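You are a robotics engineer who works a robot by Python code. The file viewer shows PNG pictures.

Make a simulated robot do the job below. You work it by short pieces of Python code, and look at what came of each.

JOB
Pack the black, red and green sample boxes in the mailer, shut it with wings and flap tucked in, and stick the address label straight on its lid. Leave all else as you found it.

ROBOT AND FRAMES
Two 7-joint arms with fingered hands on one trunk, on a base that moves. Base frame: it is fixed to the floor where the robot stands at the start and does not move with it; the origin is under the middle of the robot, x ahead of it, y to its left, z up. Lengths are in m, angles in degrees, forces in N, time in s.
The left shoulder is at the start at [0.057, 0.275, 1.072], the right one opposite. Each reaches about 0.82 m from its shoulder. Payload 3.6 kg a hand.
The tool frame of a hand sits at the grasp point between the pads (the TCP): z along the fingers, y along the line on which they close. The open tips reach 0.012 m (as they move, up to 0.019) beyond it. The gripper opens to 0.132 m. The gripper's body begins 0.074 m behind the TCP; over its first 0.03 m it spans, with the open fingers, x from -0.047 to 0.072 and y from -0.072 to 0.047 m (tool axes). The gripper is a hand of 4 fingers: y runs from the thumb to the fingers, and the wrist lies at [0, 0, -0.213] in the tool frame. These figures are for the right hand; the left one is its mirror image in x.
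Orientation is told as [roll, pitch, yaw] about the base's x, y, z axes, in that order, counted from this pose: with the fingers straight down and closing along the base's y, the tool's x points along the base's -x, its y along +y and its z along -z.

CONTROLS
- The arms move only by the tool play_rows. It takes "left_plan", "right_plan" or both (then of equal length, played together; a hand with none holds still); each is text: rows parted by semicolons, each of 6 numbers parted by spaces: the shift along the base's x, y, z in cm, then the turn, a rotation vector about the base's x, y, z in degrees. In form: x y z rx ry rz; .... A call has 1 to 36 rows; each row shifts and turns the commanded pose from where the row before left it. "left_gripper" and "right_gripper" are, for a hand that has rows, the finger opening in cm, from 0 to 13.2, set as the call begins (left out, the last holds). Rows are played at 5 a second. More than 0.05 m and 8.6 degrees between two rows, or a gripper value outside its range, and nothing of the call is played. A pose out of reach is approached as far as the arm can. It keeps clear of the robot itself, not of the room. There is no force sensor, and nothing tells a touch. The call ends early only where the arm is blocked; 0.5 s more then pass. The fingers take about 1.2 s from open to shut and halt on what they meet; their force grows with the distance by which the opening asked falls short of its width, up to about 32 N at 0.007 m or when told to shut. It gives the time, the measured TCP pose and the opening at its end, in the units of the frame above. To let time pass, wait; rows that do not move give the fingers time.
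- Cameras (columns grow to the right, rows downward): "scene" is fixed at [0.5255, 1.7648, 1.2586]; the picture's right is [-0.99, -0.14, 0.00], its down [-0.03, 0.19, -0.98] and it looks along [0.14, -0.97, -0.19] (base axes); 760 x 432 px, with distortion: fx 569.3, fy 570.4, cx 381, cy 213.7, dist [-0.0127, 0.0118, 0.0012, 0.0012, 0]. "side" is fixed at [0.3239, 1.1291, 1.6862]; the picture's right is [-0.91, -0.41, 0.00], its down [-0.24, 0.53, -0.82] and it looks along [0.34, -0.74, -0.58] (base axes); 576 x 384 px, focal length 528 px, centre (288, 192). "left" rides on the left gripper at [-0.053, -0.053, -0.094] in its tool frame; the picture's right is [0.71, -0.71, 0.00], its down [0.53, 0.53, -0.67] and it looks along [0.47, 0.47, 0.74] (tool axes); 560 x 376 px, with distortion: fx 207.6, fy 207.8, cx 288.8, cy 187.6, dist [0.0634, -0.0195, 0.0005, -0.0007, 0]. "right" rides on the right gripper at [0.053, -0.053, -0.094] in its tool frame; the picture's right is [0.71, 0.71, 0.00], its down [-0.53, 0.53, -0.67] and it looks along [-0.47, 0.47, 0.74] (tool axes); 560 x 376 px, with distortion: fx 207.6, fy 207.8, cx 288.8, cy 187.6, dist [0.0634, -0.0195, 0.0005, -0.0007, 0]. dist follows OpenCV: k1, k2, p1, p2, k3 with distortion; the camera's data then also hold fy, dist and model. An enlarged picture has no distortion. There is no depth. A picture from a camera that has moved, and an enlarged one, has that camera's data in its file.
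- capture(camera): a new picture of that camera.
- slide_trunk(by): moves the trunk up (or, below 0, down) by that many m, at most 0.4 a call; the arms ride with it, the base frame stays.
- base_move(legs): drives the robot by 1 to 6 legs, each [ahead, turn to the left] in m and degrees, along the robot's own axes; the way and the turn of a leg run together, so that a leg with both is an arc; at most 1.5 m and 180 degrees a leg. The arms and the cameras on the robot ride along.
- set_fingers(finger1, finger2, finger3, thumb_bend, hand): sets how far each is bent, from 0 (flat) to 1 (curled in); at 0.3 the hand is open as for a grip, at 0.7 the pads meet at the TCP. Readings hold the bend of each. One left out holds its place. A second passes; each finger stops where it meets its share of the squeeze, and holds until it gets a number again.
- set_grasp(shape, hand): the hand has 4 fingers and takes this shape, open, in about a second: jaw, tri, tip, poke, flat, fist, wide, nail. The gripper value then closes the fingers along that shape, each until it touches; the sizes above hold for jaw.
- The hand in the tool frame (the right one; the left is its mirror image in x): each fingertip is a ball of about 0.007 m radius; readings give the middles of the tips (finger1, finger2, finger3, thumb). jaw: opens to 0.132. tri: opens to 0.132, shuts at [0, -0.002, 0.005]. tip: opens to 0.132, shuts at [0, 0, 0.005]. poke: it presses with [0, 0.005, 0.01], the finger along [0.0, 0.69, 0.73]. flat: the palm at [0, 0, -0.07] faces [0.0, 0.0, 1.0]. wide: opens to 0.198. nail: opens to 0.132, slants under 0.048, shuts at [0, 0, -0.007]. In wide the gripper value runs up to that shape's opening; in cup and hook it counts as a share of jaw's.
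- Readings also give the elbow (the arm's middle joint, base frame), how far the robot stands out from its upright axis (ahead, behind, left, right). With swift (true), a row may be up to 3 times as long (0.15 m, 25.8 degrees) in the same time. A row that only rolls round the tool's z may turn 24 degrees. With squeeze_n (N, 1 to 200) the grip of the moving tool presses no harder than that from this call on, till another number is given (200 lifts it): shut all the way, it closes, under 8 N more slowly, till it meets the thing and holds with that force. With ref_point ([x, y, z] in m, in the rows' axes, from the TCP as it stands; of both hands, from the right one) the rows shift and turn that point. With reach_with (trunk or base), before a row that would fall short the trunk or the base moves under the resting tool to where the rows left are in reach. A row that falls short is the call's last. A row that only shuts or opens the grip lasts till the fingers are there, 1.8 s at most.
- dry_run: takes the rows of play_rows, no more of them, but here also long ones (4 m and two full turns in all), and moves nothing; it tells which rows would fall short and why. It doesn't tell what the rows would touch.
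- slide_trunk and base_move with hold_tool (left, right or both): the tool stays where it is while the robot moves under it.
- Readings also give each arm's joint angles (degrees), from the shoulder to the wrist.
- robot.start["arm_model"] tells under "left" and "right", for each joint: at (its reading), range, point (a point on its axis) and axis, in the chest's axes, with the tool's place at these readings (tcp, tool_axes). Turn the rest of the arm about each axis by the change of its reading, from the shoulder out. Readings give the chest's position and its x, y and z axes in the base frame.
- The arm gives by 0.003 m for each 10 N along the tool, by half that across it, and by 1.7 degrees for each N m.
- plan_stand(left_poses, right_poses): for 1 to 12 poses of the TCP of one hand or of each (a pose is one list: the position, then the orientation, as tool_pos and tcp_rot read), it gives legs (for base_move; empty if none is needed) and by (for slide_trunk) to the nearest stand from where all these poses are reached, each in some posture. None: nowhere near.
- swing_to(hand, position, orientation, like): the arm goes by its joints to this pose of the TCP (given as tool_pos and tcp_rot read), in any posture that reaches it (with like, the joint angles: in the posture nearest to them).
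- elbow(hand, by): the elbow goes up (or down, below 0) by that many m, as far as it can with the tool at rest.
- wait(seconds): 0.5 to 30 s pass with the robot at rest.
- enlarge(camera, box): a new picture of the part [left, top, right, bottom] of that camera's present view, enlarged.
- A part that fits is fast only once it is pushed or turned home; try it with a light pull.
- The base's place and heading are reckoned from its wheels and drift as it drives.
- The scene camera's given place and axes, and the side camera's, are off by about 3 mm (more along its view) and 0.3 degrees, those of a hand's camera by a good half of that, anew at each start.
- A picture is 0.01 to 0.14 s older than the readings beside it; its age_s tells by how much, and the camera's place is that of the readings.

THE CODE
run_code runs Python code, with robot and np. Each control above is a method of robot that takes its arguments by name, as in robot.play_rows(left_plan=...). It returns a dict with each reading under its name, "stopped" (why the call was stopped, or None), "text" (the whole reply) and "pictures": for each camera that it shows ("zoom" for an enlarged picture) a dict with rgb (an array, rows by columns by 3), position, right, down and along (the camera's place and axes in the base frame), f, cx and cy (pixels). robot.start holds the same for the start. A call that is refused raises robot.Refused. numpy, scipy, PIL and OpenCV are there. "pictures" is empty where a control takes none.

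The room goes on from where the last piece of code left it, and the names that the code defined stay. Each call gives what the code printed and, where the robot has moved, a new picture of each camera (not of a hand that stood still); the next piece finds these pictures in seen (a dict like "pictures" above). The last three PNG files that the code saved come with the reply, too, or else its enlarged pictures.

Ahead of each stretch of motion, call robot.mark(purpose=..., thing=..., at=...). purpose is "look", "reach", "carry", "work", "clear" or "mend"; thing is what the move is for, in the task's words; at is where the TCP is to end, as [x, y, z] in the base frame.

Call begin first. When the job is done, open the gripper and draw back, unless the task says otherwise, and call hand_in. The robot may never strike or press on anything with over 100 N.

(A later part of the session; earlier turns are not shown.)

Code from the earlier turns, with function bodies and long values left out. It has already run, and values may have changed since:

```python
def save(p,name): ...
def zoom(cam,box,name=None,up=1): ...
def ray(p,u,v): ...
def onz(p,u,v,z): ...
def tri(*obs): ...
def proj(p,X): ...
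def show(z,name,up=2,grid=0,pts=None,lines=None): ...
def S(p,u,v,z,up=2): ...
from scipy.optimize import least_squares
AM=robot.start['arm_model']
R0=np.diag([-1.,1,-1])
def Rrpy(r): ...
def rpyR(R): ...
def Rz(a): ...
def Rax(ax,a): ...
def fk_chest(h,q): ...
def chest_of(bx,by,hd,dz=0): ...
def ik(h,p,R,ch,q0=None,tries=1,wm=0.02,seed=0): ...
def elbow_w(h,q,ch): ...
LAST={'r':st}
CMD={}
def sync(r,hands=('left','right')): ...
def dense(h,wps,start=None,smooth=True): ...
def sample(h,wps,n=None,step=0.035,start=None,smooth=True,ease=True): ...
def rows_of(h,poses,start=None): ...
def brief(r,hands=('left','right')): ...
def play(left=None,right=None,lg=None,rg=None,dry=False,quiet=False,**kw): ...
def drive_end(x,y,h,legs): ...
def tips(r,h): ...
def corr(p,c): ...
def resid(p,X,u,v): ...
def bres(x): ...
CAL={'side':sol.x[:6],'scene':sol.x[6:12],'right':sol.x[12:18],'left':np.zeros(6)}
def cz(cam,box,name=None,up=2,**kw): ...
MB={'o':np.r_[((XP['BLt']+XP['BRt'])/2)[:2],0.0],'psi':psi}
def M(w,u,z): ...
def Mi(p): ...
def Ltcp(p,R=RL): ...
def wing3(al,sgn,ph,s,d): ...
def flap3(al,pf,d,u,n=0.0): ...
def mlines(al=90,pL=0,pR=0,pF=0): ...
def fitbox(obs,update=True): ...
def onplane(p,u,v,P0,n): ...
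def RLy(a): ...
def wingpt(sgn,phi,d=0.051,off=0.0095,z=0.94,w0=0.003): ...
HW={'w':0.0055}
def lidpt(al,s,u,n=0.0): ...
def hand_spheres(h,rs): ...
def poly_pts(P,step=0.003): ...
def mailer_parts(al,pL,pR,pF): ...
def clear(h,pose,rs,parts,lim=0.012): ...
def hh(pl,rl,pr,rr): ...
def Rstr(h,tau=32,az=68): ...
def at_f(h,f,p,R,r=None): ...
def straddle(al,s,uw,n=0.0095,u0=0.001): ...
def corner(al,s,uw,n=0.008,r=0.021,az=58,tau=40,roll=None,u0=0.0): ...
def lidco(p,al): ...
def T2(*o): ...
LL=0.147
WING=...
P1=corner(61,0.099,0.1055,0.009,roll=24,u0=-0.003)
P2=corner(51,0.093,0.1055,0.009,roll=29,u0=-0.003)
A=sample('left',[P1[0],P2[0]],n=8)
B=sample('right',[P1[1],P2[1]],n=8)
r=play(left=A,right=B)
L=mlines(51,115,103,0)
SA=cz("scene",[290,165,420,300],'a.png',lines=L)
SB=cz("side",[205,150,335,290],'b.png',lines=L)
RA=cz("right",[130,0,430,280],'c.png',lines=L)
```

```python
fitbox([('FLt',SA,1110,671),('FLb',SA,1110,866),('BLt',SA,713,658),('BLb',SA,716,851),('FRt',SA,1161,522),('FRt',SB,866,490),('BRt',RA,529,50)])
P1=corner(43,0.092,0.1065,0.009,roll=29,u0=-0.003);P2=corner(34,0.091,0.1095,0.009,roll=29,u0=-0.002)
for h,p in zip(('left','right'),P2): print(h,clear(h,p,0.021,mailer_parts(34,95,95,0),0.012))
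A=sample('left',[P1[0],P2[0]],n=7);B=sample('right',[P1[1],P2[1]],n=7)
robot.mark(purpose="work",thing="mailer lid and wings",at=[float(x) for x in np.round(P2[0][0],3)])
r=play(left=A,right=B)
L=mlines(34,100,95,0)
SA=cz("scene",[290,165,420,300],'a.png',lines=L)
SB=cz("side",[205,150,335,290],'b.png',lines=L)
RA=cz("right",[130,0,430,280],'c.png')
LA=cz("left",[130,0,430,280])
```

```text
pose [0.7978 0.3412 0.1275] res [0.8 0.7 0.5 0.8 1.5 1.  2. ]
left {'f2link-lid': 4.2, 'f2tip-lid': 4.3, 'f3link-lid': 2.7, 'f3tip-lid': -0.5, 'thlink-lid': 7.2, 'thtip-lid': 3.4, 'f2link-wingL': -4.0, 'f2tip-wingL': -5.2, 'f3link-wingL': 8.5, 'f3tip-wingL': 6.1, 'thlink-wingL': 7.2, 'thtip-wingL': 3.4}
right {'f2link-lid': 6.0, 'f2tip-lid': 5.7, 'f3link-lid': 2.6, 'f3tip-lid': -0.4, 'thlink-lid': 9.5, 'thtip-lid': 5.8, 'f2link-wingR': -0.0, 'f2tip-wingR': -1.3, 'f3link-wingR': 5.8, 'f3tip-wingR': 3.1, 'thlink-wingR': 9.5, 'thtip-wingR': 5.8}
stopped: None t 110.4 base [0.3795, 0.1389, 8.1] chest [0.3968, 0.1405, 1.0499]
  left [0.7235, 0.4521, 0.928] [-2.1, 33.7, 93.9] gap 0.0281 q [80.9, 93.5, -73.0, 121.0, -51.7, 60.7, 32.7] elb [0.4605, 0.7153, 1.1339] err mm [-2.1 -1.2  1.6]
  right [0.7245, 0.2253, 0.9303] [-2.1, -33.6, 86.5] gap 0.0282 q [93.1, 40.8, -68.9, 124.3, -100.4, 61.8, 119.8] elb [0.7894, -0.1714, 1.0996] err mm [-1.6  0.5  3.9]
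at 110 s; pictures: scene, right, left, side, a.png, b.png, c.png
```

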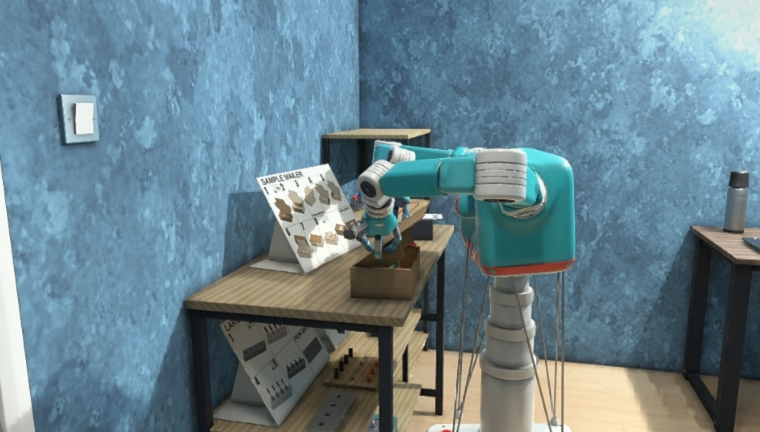

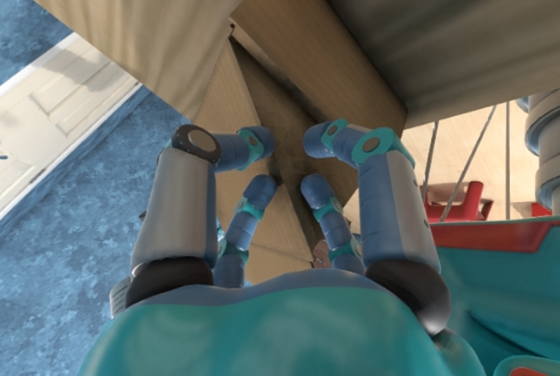

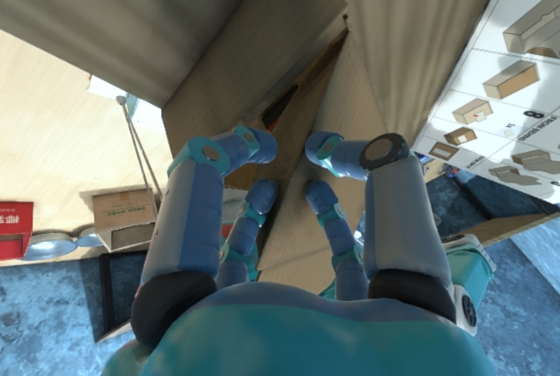

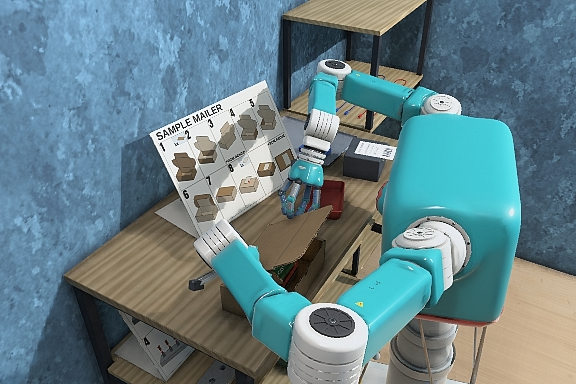

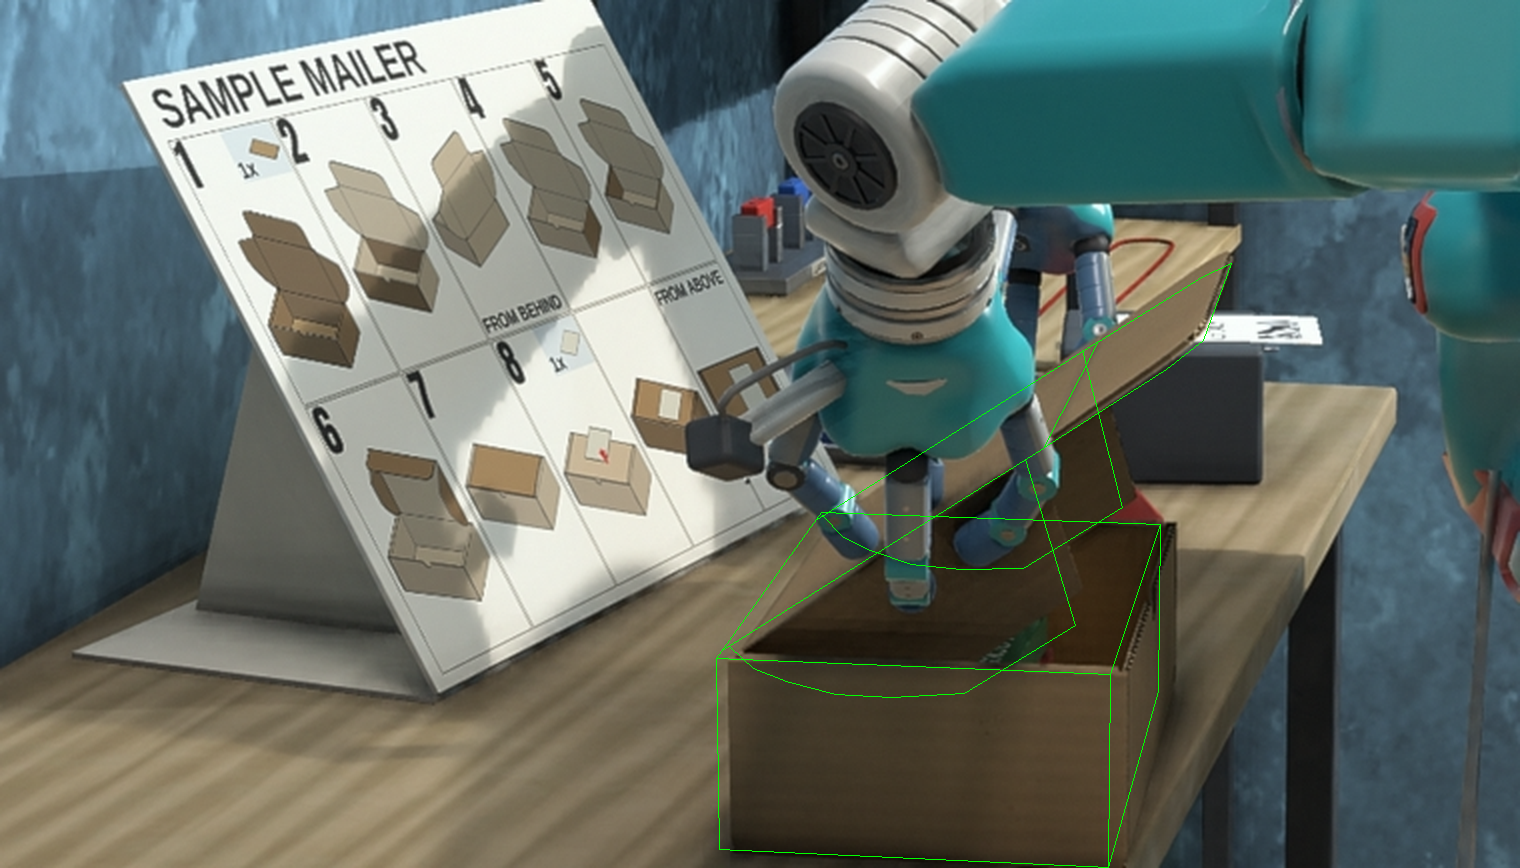

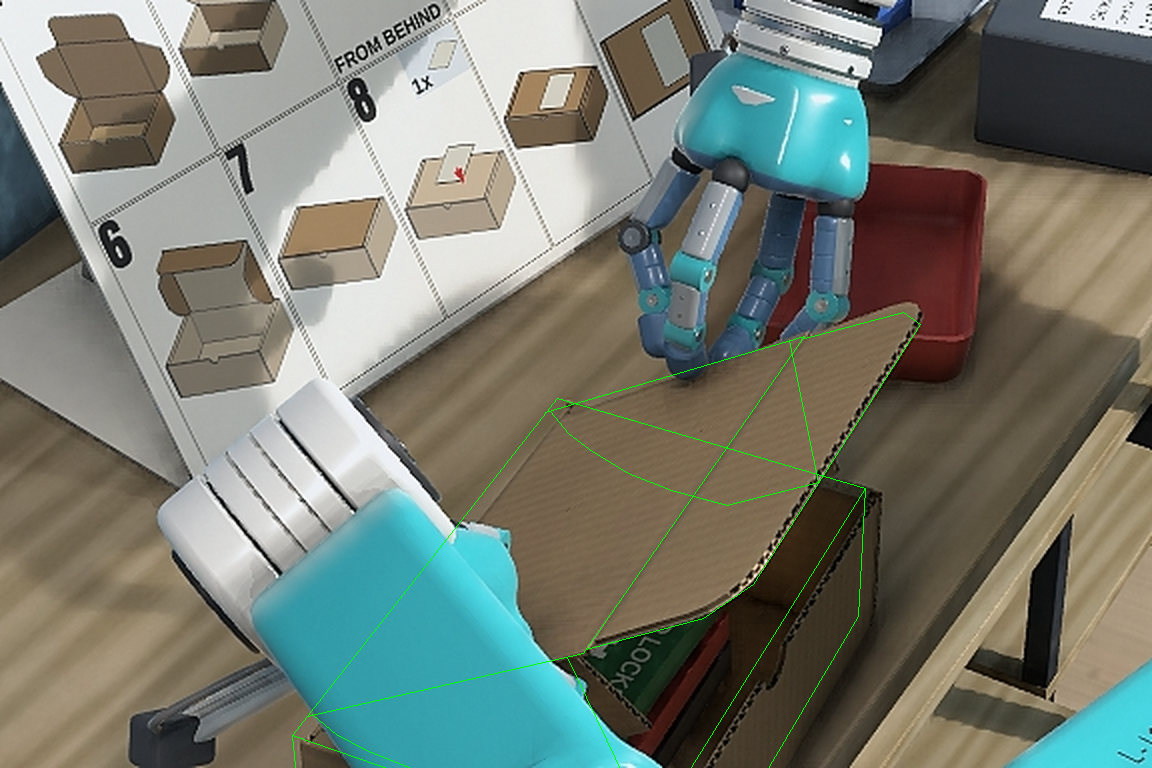

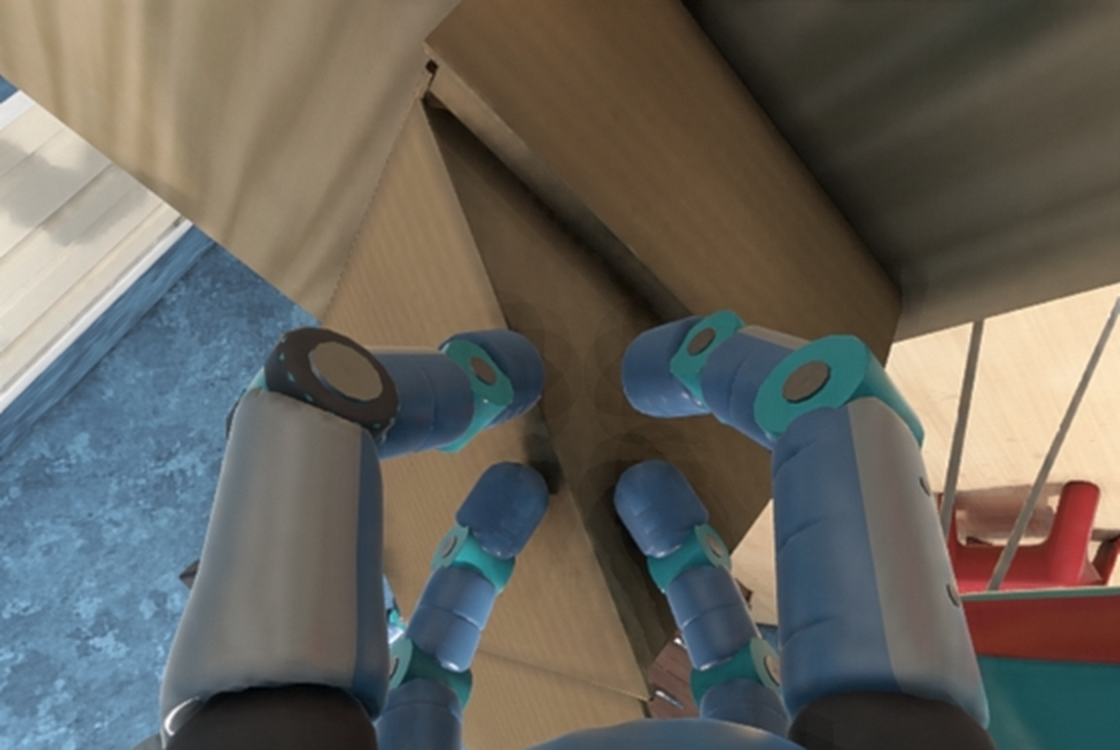

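```python
SA=cz("scene",[335,215,435,305],'a.png')
SB=cz("side",[205,190,345,320],'b.png')
LA=cz("left",[130,0,430,280],'c.png')
```

```text
at 110 s; pictures: a.png, b.png, c.png
```

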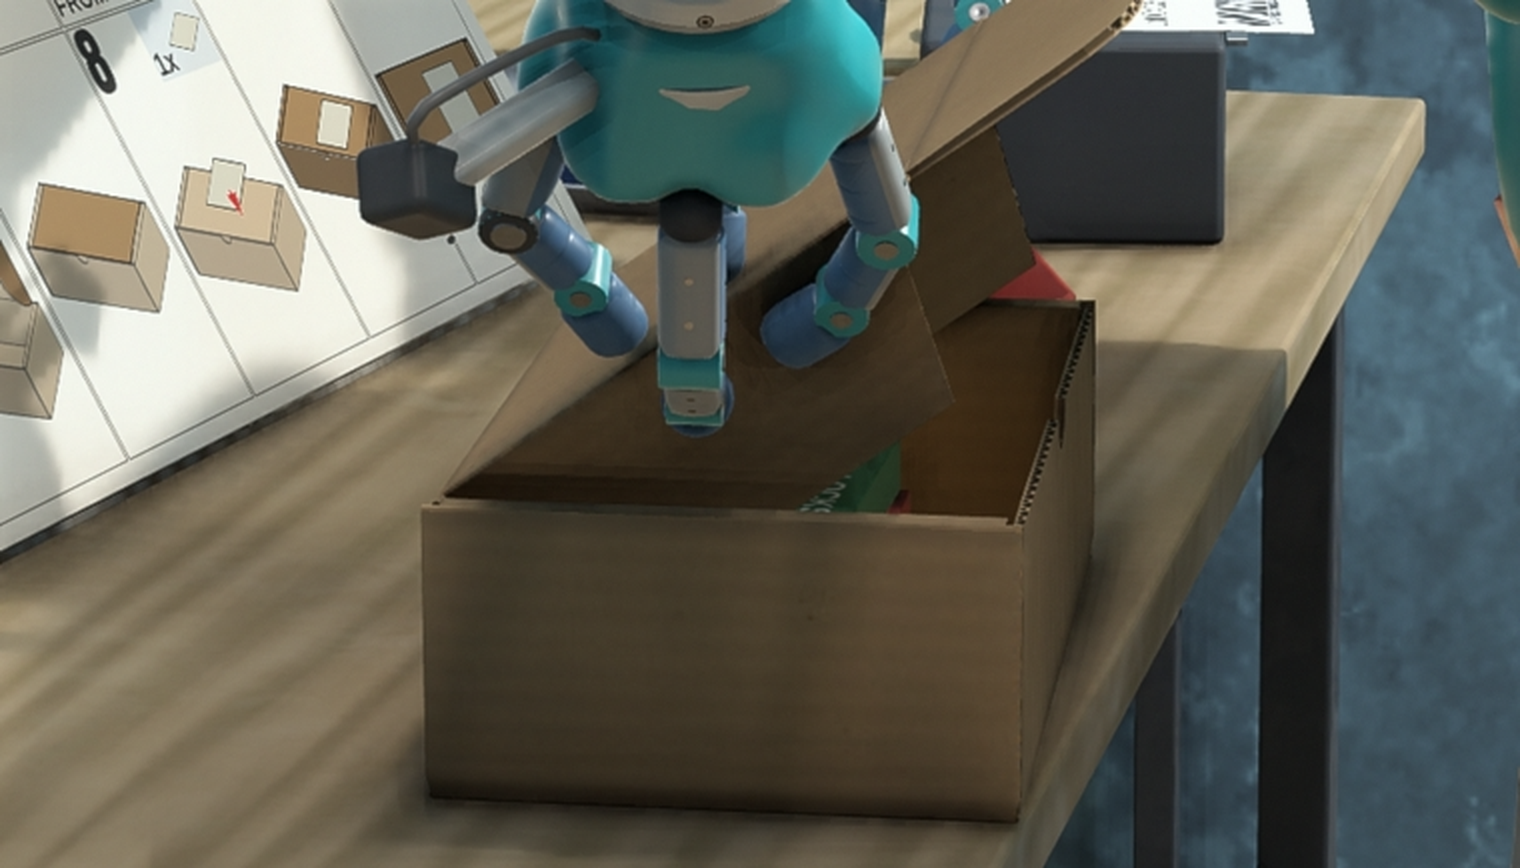

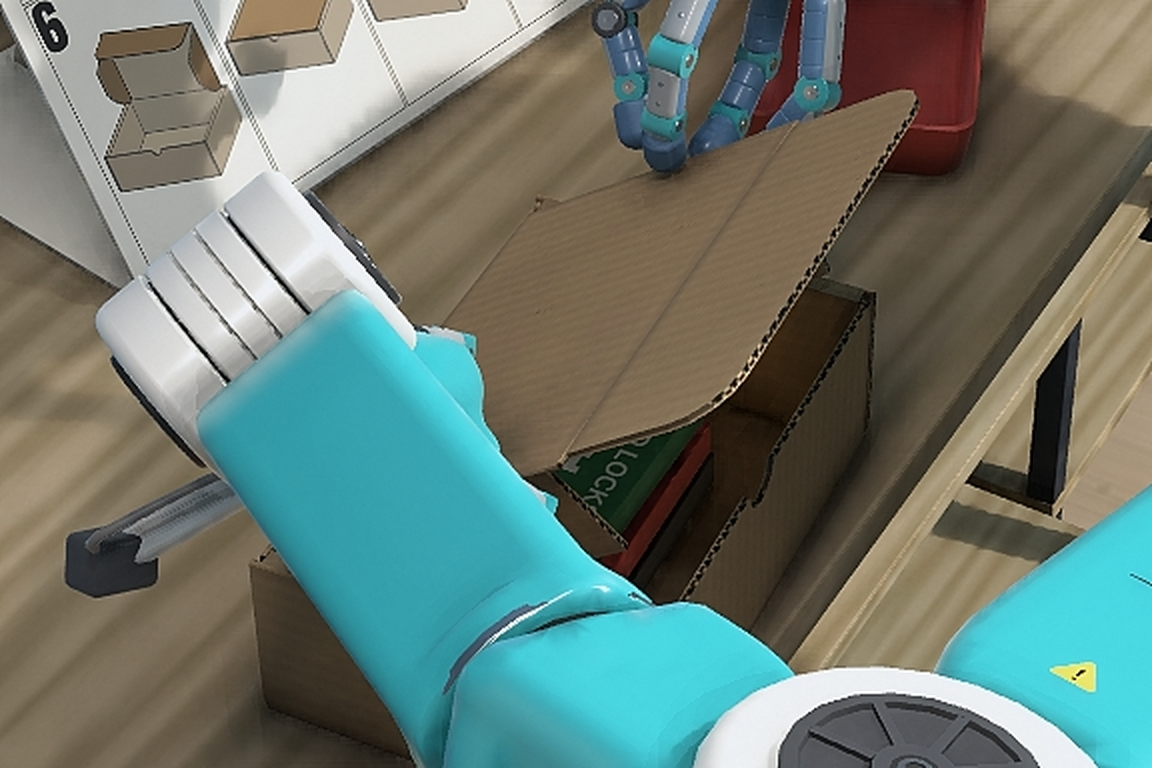

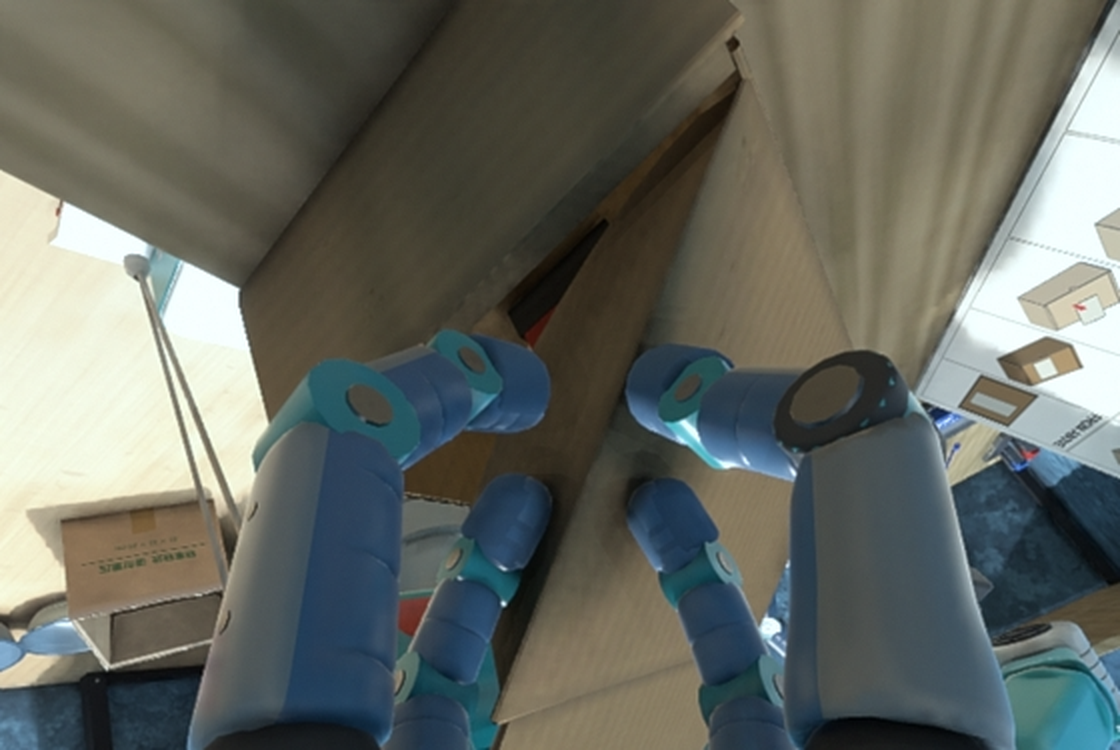

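```python
fitbox([('FLt',SA,1021,528),('FLb',SA,1019,821),('BLt',SA,423,507),('BLb',SA,430,796),('FRt',SA,1095,301),('FRt',SB,875,293),('FRb',SB,868,430),('BRt',SB,539,198),('BLt',SB,250,565),('BLb',SB,265,705),('BRt',RA,425,43),('FRb',RA,902,287),('BLt',LA,745,18),('FLb',LA,240,289)])
def fit1(fn,obs,x0):
    s=least_squares(lambda x:np.concatenate([resid(p,f(x),u,v)*1000 for f,p,u,v in obs]),x0); print(np.round(s.x,4),np.round(np.linalg.norm(s.fun.reshape(-1,3),axis=1),1)); return s.x
x=fit1(None,[(lambda x:lidpt(x[0],x[3],.102,.0015),SB,563,460),(lambda x:lidpt(x[0],x[3],-.102,.0015),SB,795,122),(lambda x:lidpt(x[0],x[3],.102,.0015),SA,910,173),
 (lambda x:wing3(x[0],1,x[1],.117,.0655),SA,955,400),(lambda x:wing3(x[0],1,x[1],.117,.0655),SB,628,545),(lambda x:wing3(x[0],-1,x[2],.117,.0655),SA,1036,262),(lambda x:wing3(x[0],-1,x[2],.117,.0655),SB,828,272)],[35,110,95,.147])
print(T2((SB,563,460),(SA,910,173)),T2((SB,628,545),(SA,955,400)))
for h in('left','right'): print(h,[np.round(lidco(t,x[0]),4) for t in tips(r,h)])
```

```text
pose [ 0.7916  0.3403 -0.0564] res [0.5 0.4 0.2 0.9 1.5 1.7 2.5 0.7 2.3 1.4 0.3 3.2 3.2 2.6]
[ 35.3668 119.5097  89.7812   0.1461] [1.3 1.  1.1 0.7 0.4 0.6 0.5]
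(array([-0.1195,  0.1047,  0.9617]), [0.0002, 0.0002]) (array([-0.1277,  0.0713,  0.8954]), [0.0001, 0.0001])
left [array([ 0.0774,  0.1253, -0.0089]), array([ 0.0998,  0.1078, -0.0116]), array([0.0891, 0.0891, 0.0105]), array([0.0674, 0.1102, 0.0132])]
right [array([ 0.0779, -0.1295, -0.0073]), array([ 0.0996, -0.1109, -0.009 ]), array([ 0.0896, -0.0953,  0.0134]), array([ 0.0679, -0.1135,  0.0146])]
at 110 s; pictures: none, as the robot has not moved
```

```python
print(CAL)
print(AM['right']['range'], AM['left']['range'])
def Rzy(z,y):
    z=np.array(z,float); z/=np.linalg.norm(z); y=np.array(y,float); y=y-z*(y@z); y/=np.linalg.norm(y); return np.c_[np.cross(y,z),y,z]
def Rdir(el,az,spin):
    # tool z points el degrees below horizontal, toward azimuth az; spin 0: tool y points down/back (thumb on top)
    e,a=np.radians([el,az]); z=np.array([np.cos(e)*np.cos(a),np.cos(e)*np.sin(a),-np.sin(e)]); y=np.array([-np.sin(e)*np.cos(a),-np.sin(e)*np.sin(a),-np.cos(e)])
    return Rzy(z,y)@Rz(spin)
print(np.round(CMD['right'][1],2)); print(np.round(CMD['left'][1],2))
qR=r['right_joint angles']; qL=r['left_joint angles']
for b in(0.13,0.16,0.19):
    bx,by=0.3795-b*np.cos(np.radians(8.1)),0.1389-b*np.sin(np.radians(8.1)); ch=chest_of(bx,by,8.1)
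    print('b',b,round(bx,3),round(by,3))
    for nm,p,R in[('flap0',(0.64,0.33,0.99),Rdir(55,30,135)),('flap0',(0.64,0.33,0.99),Rdir(55,30,45)),('flap1',(0.61,0.33,0.88),Rdir(55,20,135)),('flap1',(0.61,0.33,0.88),Rdir(55,20,45)),('flap2',(0.66,0.33,0.85),Rdir(38,15,135)),('flap2',(0.66,0.33,0.85),Rdir(38,15,45)),('flap2',(0.66,0.33,0.85),Rdir(38,15,-45)),
        ('pick',(0.606,-0.235,0.874),Rdir(0,35,0)),('pick',(0.606,-0.235,0.874),Rdir(0,25,0)),('pickU',(0.606,-0.235,0.874),Rdir(0,35,180)),('place',(0.69,0.335,0.905),Rdir(15,30,0)),('place',(0.69,0.335,0.905),Rdir(15,20,0))]:
        q,e,mg=ik('right',p,R,ch,qR,tries=4); print('  ',nm,np.round(q),round(e,2),round(mg),'wrist',np.round(np.array(p)-0.213*R[:,2],3))
```

```text
{'side': array([-0.0046, -0.0013,  0.0001, -0.0086,  0.0061, -0.3619]), 'scene': array([-0.0021,  0.0003,  0.0025,  0.127 , -0.0767,  0.0084]), 'right': array([ 0.0002,  0.0002,  0.002 , -0.1706, -0.01  ,  0.0096]), 'left': array([0., 0., 0., 0., 0., 0.])}
[[-66.0, 170.0], [-23.0, 147.0], [-147.0, 147.0], [2.0, 144.0], [-164.0, 164.0], [-115.0, 115.0], [-172.0, 172.0]] [[-66.0, 170.0], [-23.0, 147.0], [-147.0, 147.0], [2.0, 144.0], [-164.0, 164.0], [-115.0, 115.0], [-172.0, 172.0]]
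[[-0.05 -1.    0.07]
 [-0.83  0.08  0.55]
 [-0.55 -0.03 -0.84]]
[[ 0.05 -1.    0.07]
 [-0.83 -0.09 -0.54]
 [ 0.55 -0.03 -0.84]]
b 0.13 0.251 0.121
   flap0 [130.  15. -88.  91.  87. -66.  43.] 0.0 38 wrist [0.534 0.269 1.164]
   flap0 [ 112.   11.  -69.   91. -110.   87.  128.] 0.0 28 wrist [0.534 0.269 1.164]
   flap1 [107.   2. -80.  93.  62. -87.  59.] 0.0 25 wrist [0.495 0.288 1.054]
   flap1 [106.   2. -79.  93.  61. -88. -32.] 0.0 25 wrist [0.495 0.288 1.054]
   flap2 [103.  -1. -90.  91.  43. -89.  69.] 0.0 22 wrist [0.498 0.287 0.981]
   flap2 [103.  -1. -90.  91.  43. -89. -21.] 0.0 22 wrist [0.498 0.287 0.981]
   flap2 [ 103.   -1.  -90.   91. -137.   89.   69.] 0.0 22 wrist [0.498 0.287 0.981]
   pick [-42.  31.  29. 133. -51.  35. -80.] 0.0 11 wrist [ 0.432 -0.357  0.874]
   pick [-42.  22.  28. 139. -68.  29. -69.] 0.0 5 wrist [ 0.413 -0.325  0.874]
   pickU [-22.   5.  48. 134. 104. -68. -60.] 0.0 10 wrist [ 0.432 -0.357  0.874]
   place [ 92.   7. -88. 102.   7. -88. -77.] 0.0 27 wrist [0.512 0.232 0.96 ]
   place [ 112.   -0. -101.   95.   28.  -91.  -56.] 0.0 23 wrist [0.497 0.265 0.96 ]
b 0.16 0.221 0.116
   flap0 [131.  15. -92.  86.  90. -62.  37.] 0.0 38 wrist [0.534 0.269 1.164]
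   flap0 [ 112.   11.  -70.   86. -110.   84.  123.] 0.0 31 wrist [0.534 0.269 1.164]
   flap1 [101.   2. -76.  88.  57. -89.  51.] 0.0 25 wrist [0.495 0.288 1.054]
   flap1 [ 111.    4.  -85.   89. -113.   79.  146.] 0.0 26 wrist [0.495 0.288 1.054]
   flap2 [102.  -0. -90.  86.  42. -85.  65.] 0.0 23 wrist [0.498 0.287 0.981]
   flap2 [102.  -0. -90.  86.  42. -85. -25.] 0.0 23 wrist [0.498 0.287 0.981]
   flap2 [ 102.   -0.  -90.   86. -138.   85.   65.] 0.0 23 wrist [0.498 0.287 0.981]
   pick [-42.  46.  22. 131. -32.  23. -96.] 0.0 13 wrist [ 0.432 -0.357  0.874]
   pick [-42.  39.  20. 137. -54.  12. -79.] 0.0 7 wrist [ 0.413 -0.325  0.874]
   pickU [-15.   4.  48. 132.  98. -70. -57.] 0.0 12 wrist [ 0.432 -0.357  0.874]
   place [ 93.   9. -88.  97.   7. -82. -77.] 0.0 32 wrist [0.512 0.232 0.96 ]
   place [101.   2. -93.  91.  17. -90. -68.] 0.0 25 wrist [0.497 0.265 0.96 ]
b 0.19 0.191 0.112
   flap0 [132.  14. -97.  81.  95. -58.  31.] 0.0 37 wrist [0.534 0.269 1.164]
   flap0 [ 111.   11.  -71.   80. -109.   81.  118.] 0.0 34 wrist [0.534 0.269 1.164]
   flap1 [105.   4. -81.  84.  62. -81.  49.] 0.0 27 wrist [0.495 0.288 1.054]
   flap1 [ 113.    4.  -88.   84. -111.   74.  142.] 0.0 27 wrist [0.495 0.288 1.054]
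   flap2 [102.   1. -90.  81.  42. -81.  61.] 0.0 24 wrist [0.498 0.287 0.981]
   flap2 [102.   1. -90.  81.  42. -81. -29.] 0.0 24 wrist [0.498 0.287 0.981]
   flap2 [ 102.    1.  -90.   81. -138.   81.   61.] 0.0 24 wrist [0.498 0.287 0.981]
   pick [ -38.   54.   17.  128.  -17.   17. -109.] 0.0 16 wrist [ 0.432 -0.357  0.874]
   pick [ -38.   48.   15.  134.  -21.    4. -109.] 0.0 10 wrist [ 0.413 -0.325  0.874]
   pickU [-12.   7.  44. 129.  94. -67. -55.] 0.0 15 wrist [ 0.432 -0.357  0.874]
   place [ 93.  10. -89.  92.   8. -77. -77.] 0.0 33 wrist [0.512 0.232 0.96 ]
   place [100.   3. -94.  86.  17. -85. -69.] 0.0 26 wrist [0.497 0.265 0.96 ]
at 110 s; pictures: none, as the robot has not moved
```

```python
def Rtilt(tx,ty,yaw):
    # fingers down, wrist leaning tx deg toward the robot and ty deg to the left
    z=np.array([np.tan(np.radians(tx)),-np.tan(np.radians(ty)),-1.]); z/=np.linalg.norm(z)
    ax=np.cross([0,0,-1.],z); an=np.degrees(np.arcsin(np.linalg.norm(ax)))
    return (Rax(ax/np.linalg.norm(ax),an) if an>1e-6 else np.eye(3))@Rz(yaw)@R0
o0=MB['o'].copy()
for tx,ty,yaw in[(0,15,135),(8,15,135),(0,25,135),(8,25,135),(5,25,90)]:
    R=Rtilt(tx,ty,yaw)
    for dw in(0.024,0.028,0.032,0.036):
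        p=M(dw,0.0,0.868)
        print(tx,ty,yaw,dw,clear('left',(p,R),0.021,mailer_parts(34,90,90,110),0.008))
for d,hd in((0.165,0),(0.165,-3),(0.15,-3)):
    m=np.radians((8.1+hd)/2); bx,by=0.3795-d*np.cos(m),0.1389-d*np.sin(m); ch=chest_of(bx,by,hd)
    print('base',round(bx,3),round(by,3),hd)
    for nm,h,p,R in[('hold','left',*CMD['left']),('stop','left',M(0.055,0,0.868),Rtilt(4,20,135)),('flap0','right',(0.64,0.33,0.99),Rdir(55,30,135)),('flap1','right',(0.61,0.33,0.88),Rdir(55,20,135)),('flap2','right',(0.66,0.33,0.85),Rdir(38,20,135)),('flap3','right',(0.685,0.33,0.92),Rdir(38,20,135)),
        ('pick','right',(0.606,-0.235,0.874),Rdir(0,30,0)),('mid','right',(0.66,-0.05,0.96),Rdir(5,45,0)),('place','right',(0.69,0.335,0.905),Rdir(15,25,0))]:
        q,e,mg=ik(h,p,R,ch,r[h+'_joint angles'],tries=3); print('  ',nm,np.round(q),round(e,2),round(mg),'wrist',np.round(np.array(p)-0.213*R[:,2],3),'elb',np.round(elbow_w(h,q,ch),3))
```

```text
0 15 135 0.024 {'f1link-lid': -8.3, 'f2link-lid': -5.4, 'f2tip-lid': 3.0, 'f1link-back': -9.0, 'f1tip-back': -0.3, 'f2link-back': -4.9, 'f2tip-back': -0.3}
0 15 135 0.028 {'f1link-lid': -6.4, 'f2link-lid': -1.8, 'f2tip-lid': 6.2, 'f1link-back': -6.0, 'f1tip-back': 3.7, 'f2link-back': -1.3, 'f2tip-back': 3.7}
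0 15 135 0.032 {'f1link-lid': -3.7, 'f2link-lid': 1.6, 'f1link-back': -3.1, 'f1tip-back': 7.7, 'f2link-back': 2.1, 'f2tip-back': 7.7}
0 15 135 0.036 {'f1link-lid': -0.1, 'f2link-lid': 5.3, 'f1link-back': 0.3, 'f2link-back': 5.7}
8 15 135 0.024 {'f1link-lid': -8.8, 'f2link-lid': -7.4, 'f2tip-lid': 4.9, 'f1link-back': -7.8, 'f1tip-back': 0.8, 'f2link-back': -6.6, 'f2tip-back': 0.3}
8 15 135 0.028 {'f1link-lid': -8.6, 'f2link-lid': -4.2, 'f2tip-lid': 7.8, 'f1link-back': -8.7, 'f1tip-back': 4.8, 'f2link-back': -3.8, 'f2tip-back': 4.3}
8 15 135 0.032 {'f1link-lid': -6.4, 'f2link-lid': -0.3, 'f1link-back': -6.2, 'f2link-back': -0.1}
8 15 135 0.036 {'f1link-lid': -3.9, 'f2link-lid': 2.7, 'f1link-back': -3.2, 'f2link-back': 3.3}
0 25 135 0.024 {'f1link-lid': -8.7, 'f2link-lid': -3.6, 'f2tip-lid': 1.3, 'f1link-back': -8.4, 'f1tip-back': -0.3, 'f2link-back': -3.4, 'f2tip-back': -0.3}
0 25 135 0.028 {'f1link-lid': -8.8, 'f2link-lid': -0.4, 'f2tip-lid': 4.9, 'f1link-back': -8.2, 'f1tip-back': 3.7, 'f2link-back': 0.1, 'f2tip-back': 3.7}
0 25 135 0.032 {'f1link-lid': -6.6, 'f2link-lid': 3.2, 'f1link-back': -5.9, 'f1tip-back': 7.7, 'f2link-back': 3.6, 'f2tip-back': 7.7}
0 25 135 0.036 {'f1link-lid': -2.9, 'f2link-lid': 6.6, 'f1link-back': -2.6, 'f2link-back': 7.1}
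8 25 135 0.024 {'f1link-lid': -5.6, 'f2link-lid': -5.9, 'f2tip-lid': 2.8, 'f1link-back': -7.8, 'f1tip-back': 0.9, 'f2link-back': -5.3, 'f2tip-back': 0.1}
8 25 135 0.028 {'f1link-lid': -6.7, 'f2link-lid': -2.6, 'f2tip-lid': 6.1, 'f1link-back': -9.0, 'f1tip-back': 4.9, 'f2link-back': -1.9, 'f2tip-back': 4.1}
8 25 135 0.032 {'f1link-lid': -9.0, 'f2link-lid': 0.6, 'f1link-back': -8.9, 'f2link-back': 1.2}
8 25 135 0.036 {'f1link-lid': -7.0, 'f2link-lid': 4.3, 'f1link-back': -6.4, 'f2link-back': 4.7}
5 25 90 0.024 {'f2link-lid': -8.4, 'f2tip-lid': 4.6, 'f2link-back': -8.7, 'f2tip-back': -5.9}
5 25 90 0.028 {'f2link-lid': -9.3, 'f2tip-lid': 6.1, 'f2link-back': -8.5, 'f2tip-back': -1.9}
5 25 90 0.032 {'f2link-lid': -8.3, 'f2link-back': -8.4, 'f2tip-back': 2.0}
5 25 90 0.036 {'f2link-lid': -7.7, 'f2link-back': -7.0, 'f2tip-back': 6.0}
base 0.215 0.127 0
   hold [ 84.  82. -78.  89. -49.  69.  23.] 0.0 46 wrist [0.71  0.569 1.104] elb [0.437 0.666 1.12 ]
   stop [ 97.  46. -96.  55. -53.  68.  66.] 0.0 47 wrist [0.833 0.413 1.068] elb [0.564 0.513 1.11 ]
   flap0 [133.   8. -92.  79.  94. -58.  29.] 0.0 31 wrist [0.534 0.269 1.164] elb [ 0.507 -0.011  1.233]
   flap1 [119.  -2. -90.  83.  73. -68.  52.] 0.0 21 wrist [0.495 0.288 1.054] elb [0.528 0.017 1.151]
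   flap2 [104.  -3. -90.  84.  40. -75.  58.] 0.0 20 wrist [0.502 0.273 0.981] elb [0.549 0.002 1.072]
   flap3 [113.   2. -88.  82.  51. -71.  53.] 0.0 25 wrist [0.527 0.273 1.051] elb [ 0.547 -0.005  1.13 ]
   pick [ -30.   64.    5.  129.   23.   11. -147.] 0.0 15 wrist [ 0.422 -0.341  0.874] elb [ 0.154 -0.433  0.937]
   mid [  12.   26.    3.  139. -122.   56.  -11.] 0.0 5 wrist [ 0.51  -0.2    0.979] elb [ 0.327 -0.288  0.772]
   place [ 98.  -0. -90.  89.  11. -79. -75.] 0.0 23 wrist [0.504 0.248 0.96 ] elb [ 0.56  -0.022  1.047]
base 0.215 0.132 -3
   hold [ 82.  87. -77.  93. -49.  67.  24.] 0.0 48 wrist [0.71  0.569 1.104] elb [0.44  0.672 1.124]
   stop [ 91.  52. -85.  62. -63.  70.  72.] 0.0 45 wrist [0.833 0.413 1.068] elb [0.572 0.535 1.096]
   flap0 [134.   6. -92.  77.  96. -56.  26.] 0.0 29 wrist [0.534 0.269 1.164] elb [ 0.492 -0.009  1.233]
   flap1 [121.  -4. -90.  81.  74. -66.  50.] 0.0 19 wrist [0.495 0.288 1.054] elb [0.515 0.016 1.152]
   flap2 [105.  -5. -90.  82.  41. -73.  56.] 0.0 18 wrist [0.502 0.273 0.981] elb [0.536 0.    1.072]
   flap3 [117.  -1. -90.  80.  53. -67.  53.] 0.0 22 wrist [0.527 0.273 1.051] elb [ 0.529 -0.003  1.14 ]
   pick [ -23.   67.    0.  127.   23.   11. -145.] 0.0 17 wrist [ 0.422 -0.341  0.874] elb [ 0.154 -0.433  0.934]
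   mid [  15.   25.   -0.  136. -121.   56.  -12.] 0.0 8 wrist [ 0.51  -0.2    0.979] elb [ 0.323 -0.285  0.775]
   place [ 99.  -2. -90.  87.  11. -76. -75.] 0.0 21 wrist [0.504 0.248 0.96 ] elb [ 0.547 -0.025  1.047]
base 0.23 0.132 -3
   hold [ 80.  90. -75.  97. -49.  67.  25.] 0.0 47 wrist [0.71  0.569 1.104] elb [0.443 0.68  1.125]
   stop [ 90.  55. -84.  68. -64.  69.  75.] 0.0 46 wrist [0.833 0.413 1.068] elb [0.579 0.55  1.097]
   flap0 [133.   6. -89.  80.  92. -59.  30.] 0.0 29 wrist [0.534 0.269 1.164] elb [ 0.51  -0.012  1.231]
   flap1 [122.  -4. -90.  84.  74. -67.  53.] 0.0 19 wrist [0.495 0.288 1.054] elb [0.526 0.02  1.158]
   flap2 [105.  -6. -90.  84.  41. -75.  58.] 0.0 17 wrist [0.502 0.273 0.981] elb [0.55  0.003 1.074]
   flap3 [118.  -1. -90.  83.  54. -69.  56.] 0.0 22 wrist [0.527 0.273 1.051] elb [ 0.542 -0.001  1.145]
   pick [ -27.   66.    2.  128.   24.   12. -147.] 0.0 16 wrist [ 0.422 -0.341  0.874] elb [ 0.154 -0.43   0.94 ]
   mid [  13.   27.   -0.  139. -121.   55.  -10.] 0.0 5 wrist [ 0.51  -0.2    0.979] elb [ 0.326 -0.292  0.775]
   place [ 99.  -2. -90.  89.  11. -79. -75.] 0.0 21 wrist [0.504 0.248 0.96 ] elb [ 0.561 -0.022  1.048]
at 110 s; pictures: none, as the robot has not moved
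```

```python
al=35.4
sax=(lidpt(al,1,0)-lidpt(al,0,0))
pL,RL=CMD['left']; f3=pL+RL@np.array([0.021,0,0.0055]); print(lidco(f3,al))
def rotL(an,du=0.0):
    R=Rax(sax,an)@RL; return at_f('left','f3',f3+np.array([0,du,0]),R,0.021)
for an in(-25,-18,18,25):
    P=rotL(an); T=P[0]+np.array([[-.021,0,.0055],[0,.021,.0055],[.021,0,.0055],[0,-.021,.0055]])@P[1].T
    print(an,np.round(P[1][:,2],2),[np.round(lidco(t,al),4).tolist() for t in T],clear('left',P,0.021,mailer_parts(al-1,90,90,0),0.008))
```

```text
[0.0864 0.0924 0.0102]
-25 [-0.02 -0.22 -0.97] [[0.0749, 0.1327, 0.0067], [0.0973, 0.1162, -0.0038], [0.0864, 0.0924, 0.0102], [0.064, 0.1089, 0.0207]] {'f2link-lid': 3.4, 'f2tip-lid': 2.5, 'f3link-lid': 4.9, 'f3tip-lid': 2.2, 'f2link-wingL': 3.3, 'f2tip-wingL': 2.2, 'f3tip-wingL': 7.3}
-18 [-0.   -0.32 -0.95] [[0.0749, 0.132, 0.0019], [0.0973, 0.1143, -0.0066], [0.0864, 0.0924, 0.0102], [0.064, 0.11, 0.0186]] {'f2link-lid': 2.3, 'f2tip-lid': 1.6, 'f3link-lid': 5.1, 'f3tip-lid': 2.2, 'f2link-wingL': 1.5, 'f2tip-wingL': 0.4, 'f3tip-wingL': 7.3}
18 [ 0.19 -0.72 -0.67] [[0.0749, 0.1195, -0.0198], [0.0973, 0.1003, -0.0163], [0.0864, 0.0924, 0.0102], [0.064, 0.1116, 0.0067]] {'f2link-lid': 5.1, 'f2tip-lid': 5.1, 'f3link-lid': 5.3, 'f3tip-lid': 2.2, 'thlink-lid': 4.9, 'thtip-lid': 1.1, 'f1tip-wingL': 5.5, 'f2link-wingL': -8.5, 'f2tip-wingL': -5.3, 'f3tip-wingL': 7.3, 'thlink-wingL': 4.9, 'thtip-wingL': 1.1}
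25 [ 0.24 -0.76 -0.6 ] [[0.0749, 0.1156, -0.0229], [0.0973, 0.097, -0.017], [0.0864, 0.0924, 0.0102], [0.064, 0.1111, 0.0044]] {'f2link-lid': 6.1, 'f2tip-lid': 5.8, 'f3link-lid': 5.3, 'f3tip-lid': 2.2, 'thlink-lid': 2.9, 'thtip-lid': -0.9, 'f1link-wingL': 5.3, 'f1tip-wingL': 1.7, 'f2link-wingL': -8.0, 'f2tip-wingL': -2.0, 'f3tip-wingL': 7.3, 'thlink-wingL': 2.9, 'thtip-wingL': -0.9}
at 110 s; pictures: none, as the robot has not moved
```

```python
pR,RR_=CMD['right']
A=[rotL(-9,-0.001),rotL(-18,-0.002),rotL(-25,-0.003),rotL(-28,-0.003)]
B=[(pR+[0,-0.001,0],RR_),(pR+[0,-0.003,0.001],RR_),(pR+[0,-0.009,0.006],RR_)]
B+=sample('right',[(pR+[0,-0.045,0.075],Rax(np.array([1,0,0.]),-8)@RR_)],n=4,start=B[-1])
A=[rotL(-7,-0.001),rotL(-14,-0.0015),rotL(-21,-0.002),rotL(-26,-0.003),rotL(-28,-0.003)]
robot.mark(purpose="clear",thing="mailer wings",at=[float(x) for x in np.round(B[-1][0],3)])
r=play(left=A,right=B)
L=mlines(35,90,90,0)
SA=cz("scene",[335,200,435,305],'a.png',lines=L)
SB=cz("side",[205,190,345,320],'b.png',lines=L)
LA=cz("left",[130,0,430,280],'c.png')
print([np.round(lidco(t,35.4),4) for t in tips(r,'left')])
```

```text
stopped: None t 112.3 base [0.3795, 0.1389, 8.1] chest [0.3971, 0.1399, 1.0487]
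  left [0.732, 0.4518, 0.9349] [-0.4, 10.6, 78.4] gap 0.0281 q [94.2, 80.8, -76.2, 118.8, -66.1, 80.7, 37.3] elb [0.5278, 0.6904, 1.1493] err mm [0.3 0.8 0. ]
  right [0.7248, 0.1782, 1.0049] [-2.8, -25.4, 86.7] gap 0.0282 q [103.1, 47.9, -62.3, 122.6, -79.8, 72.5, 113.0] elb [0.7693, -0.1909, 1.1618] err mm [-1.3 -1.6  3.5]
[array([0.0746, 0.1295, 0.0095]), array([ 0.0948,  0.1144, -0.0006]), array([0.0859, 0.0923, 0.0112]), array([0.0644, 0.1057, 0.0219])]
at 113 s; pictures: scene, right, left, side, a.png, b.png, c.png
```

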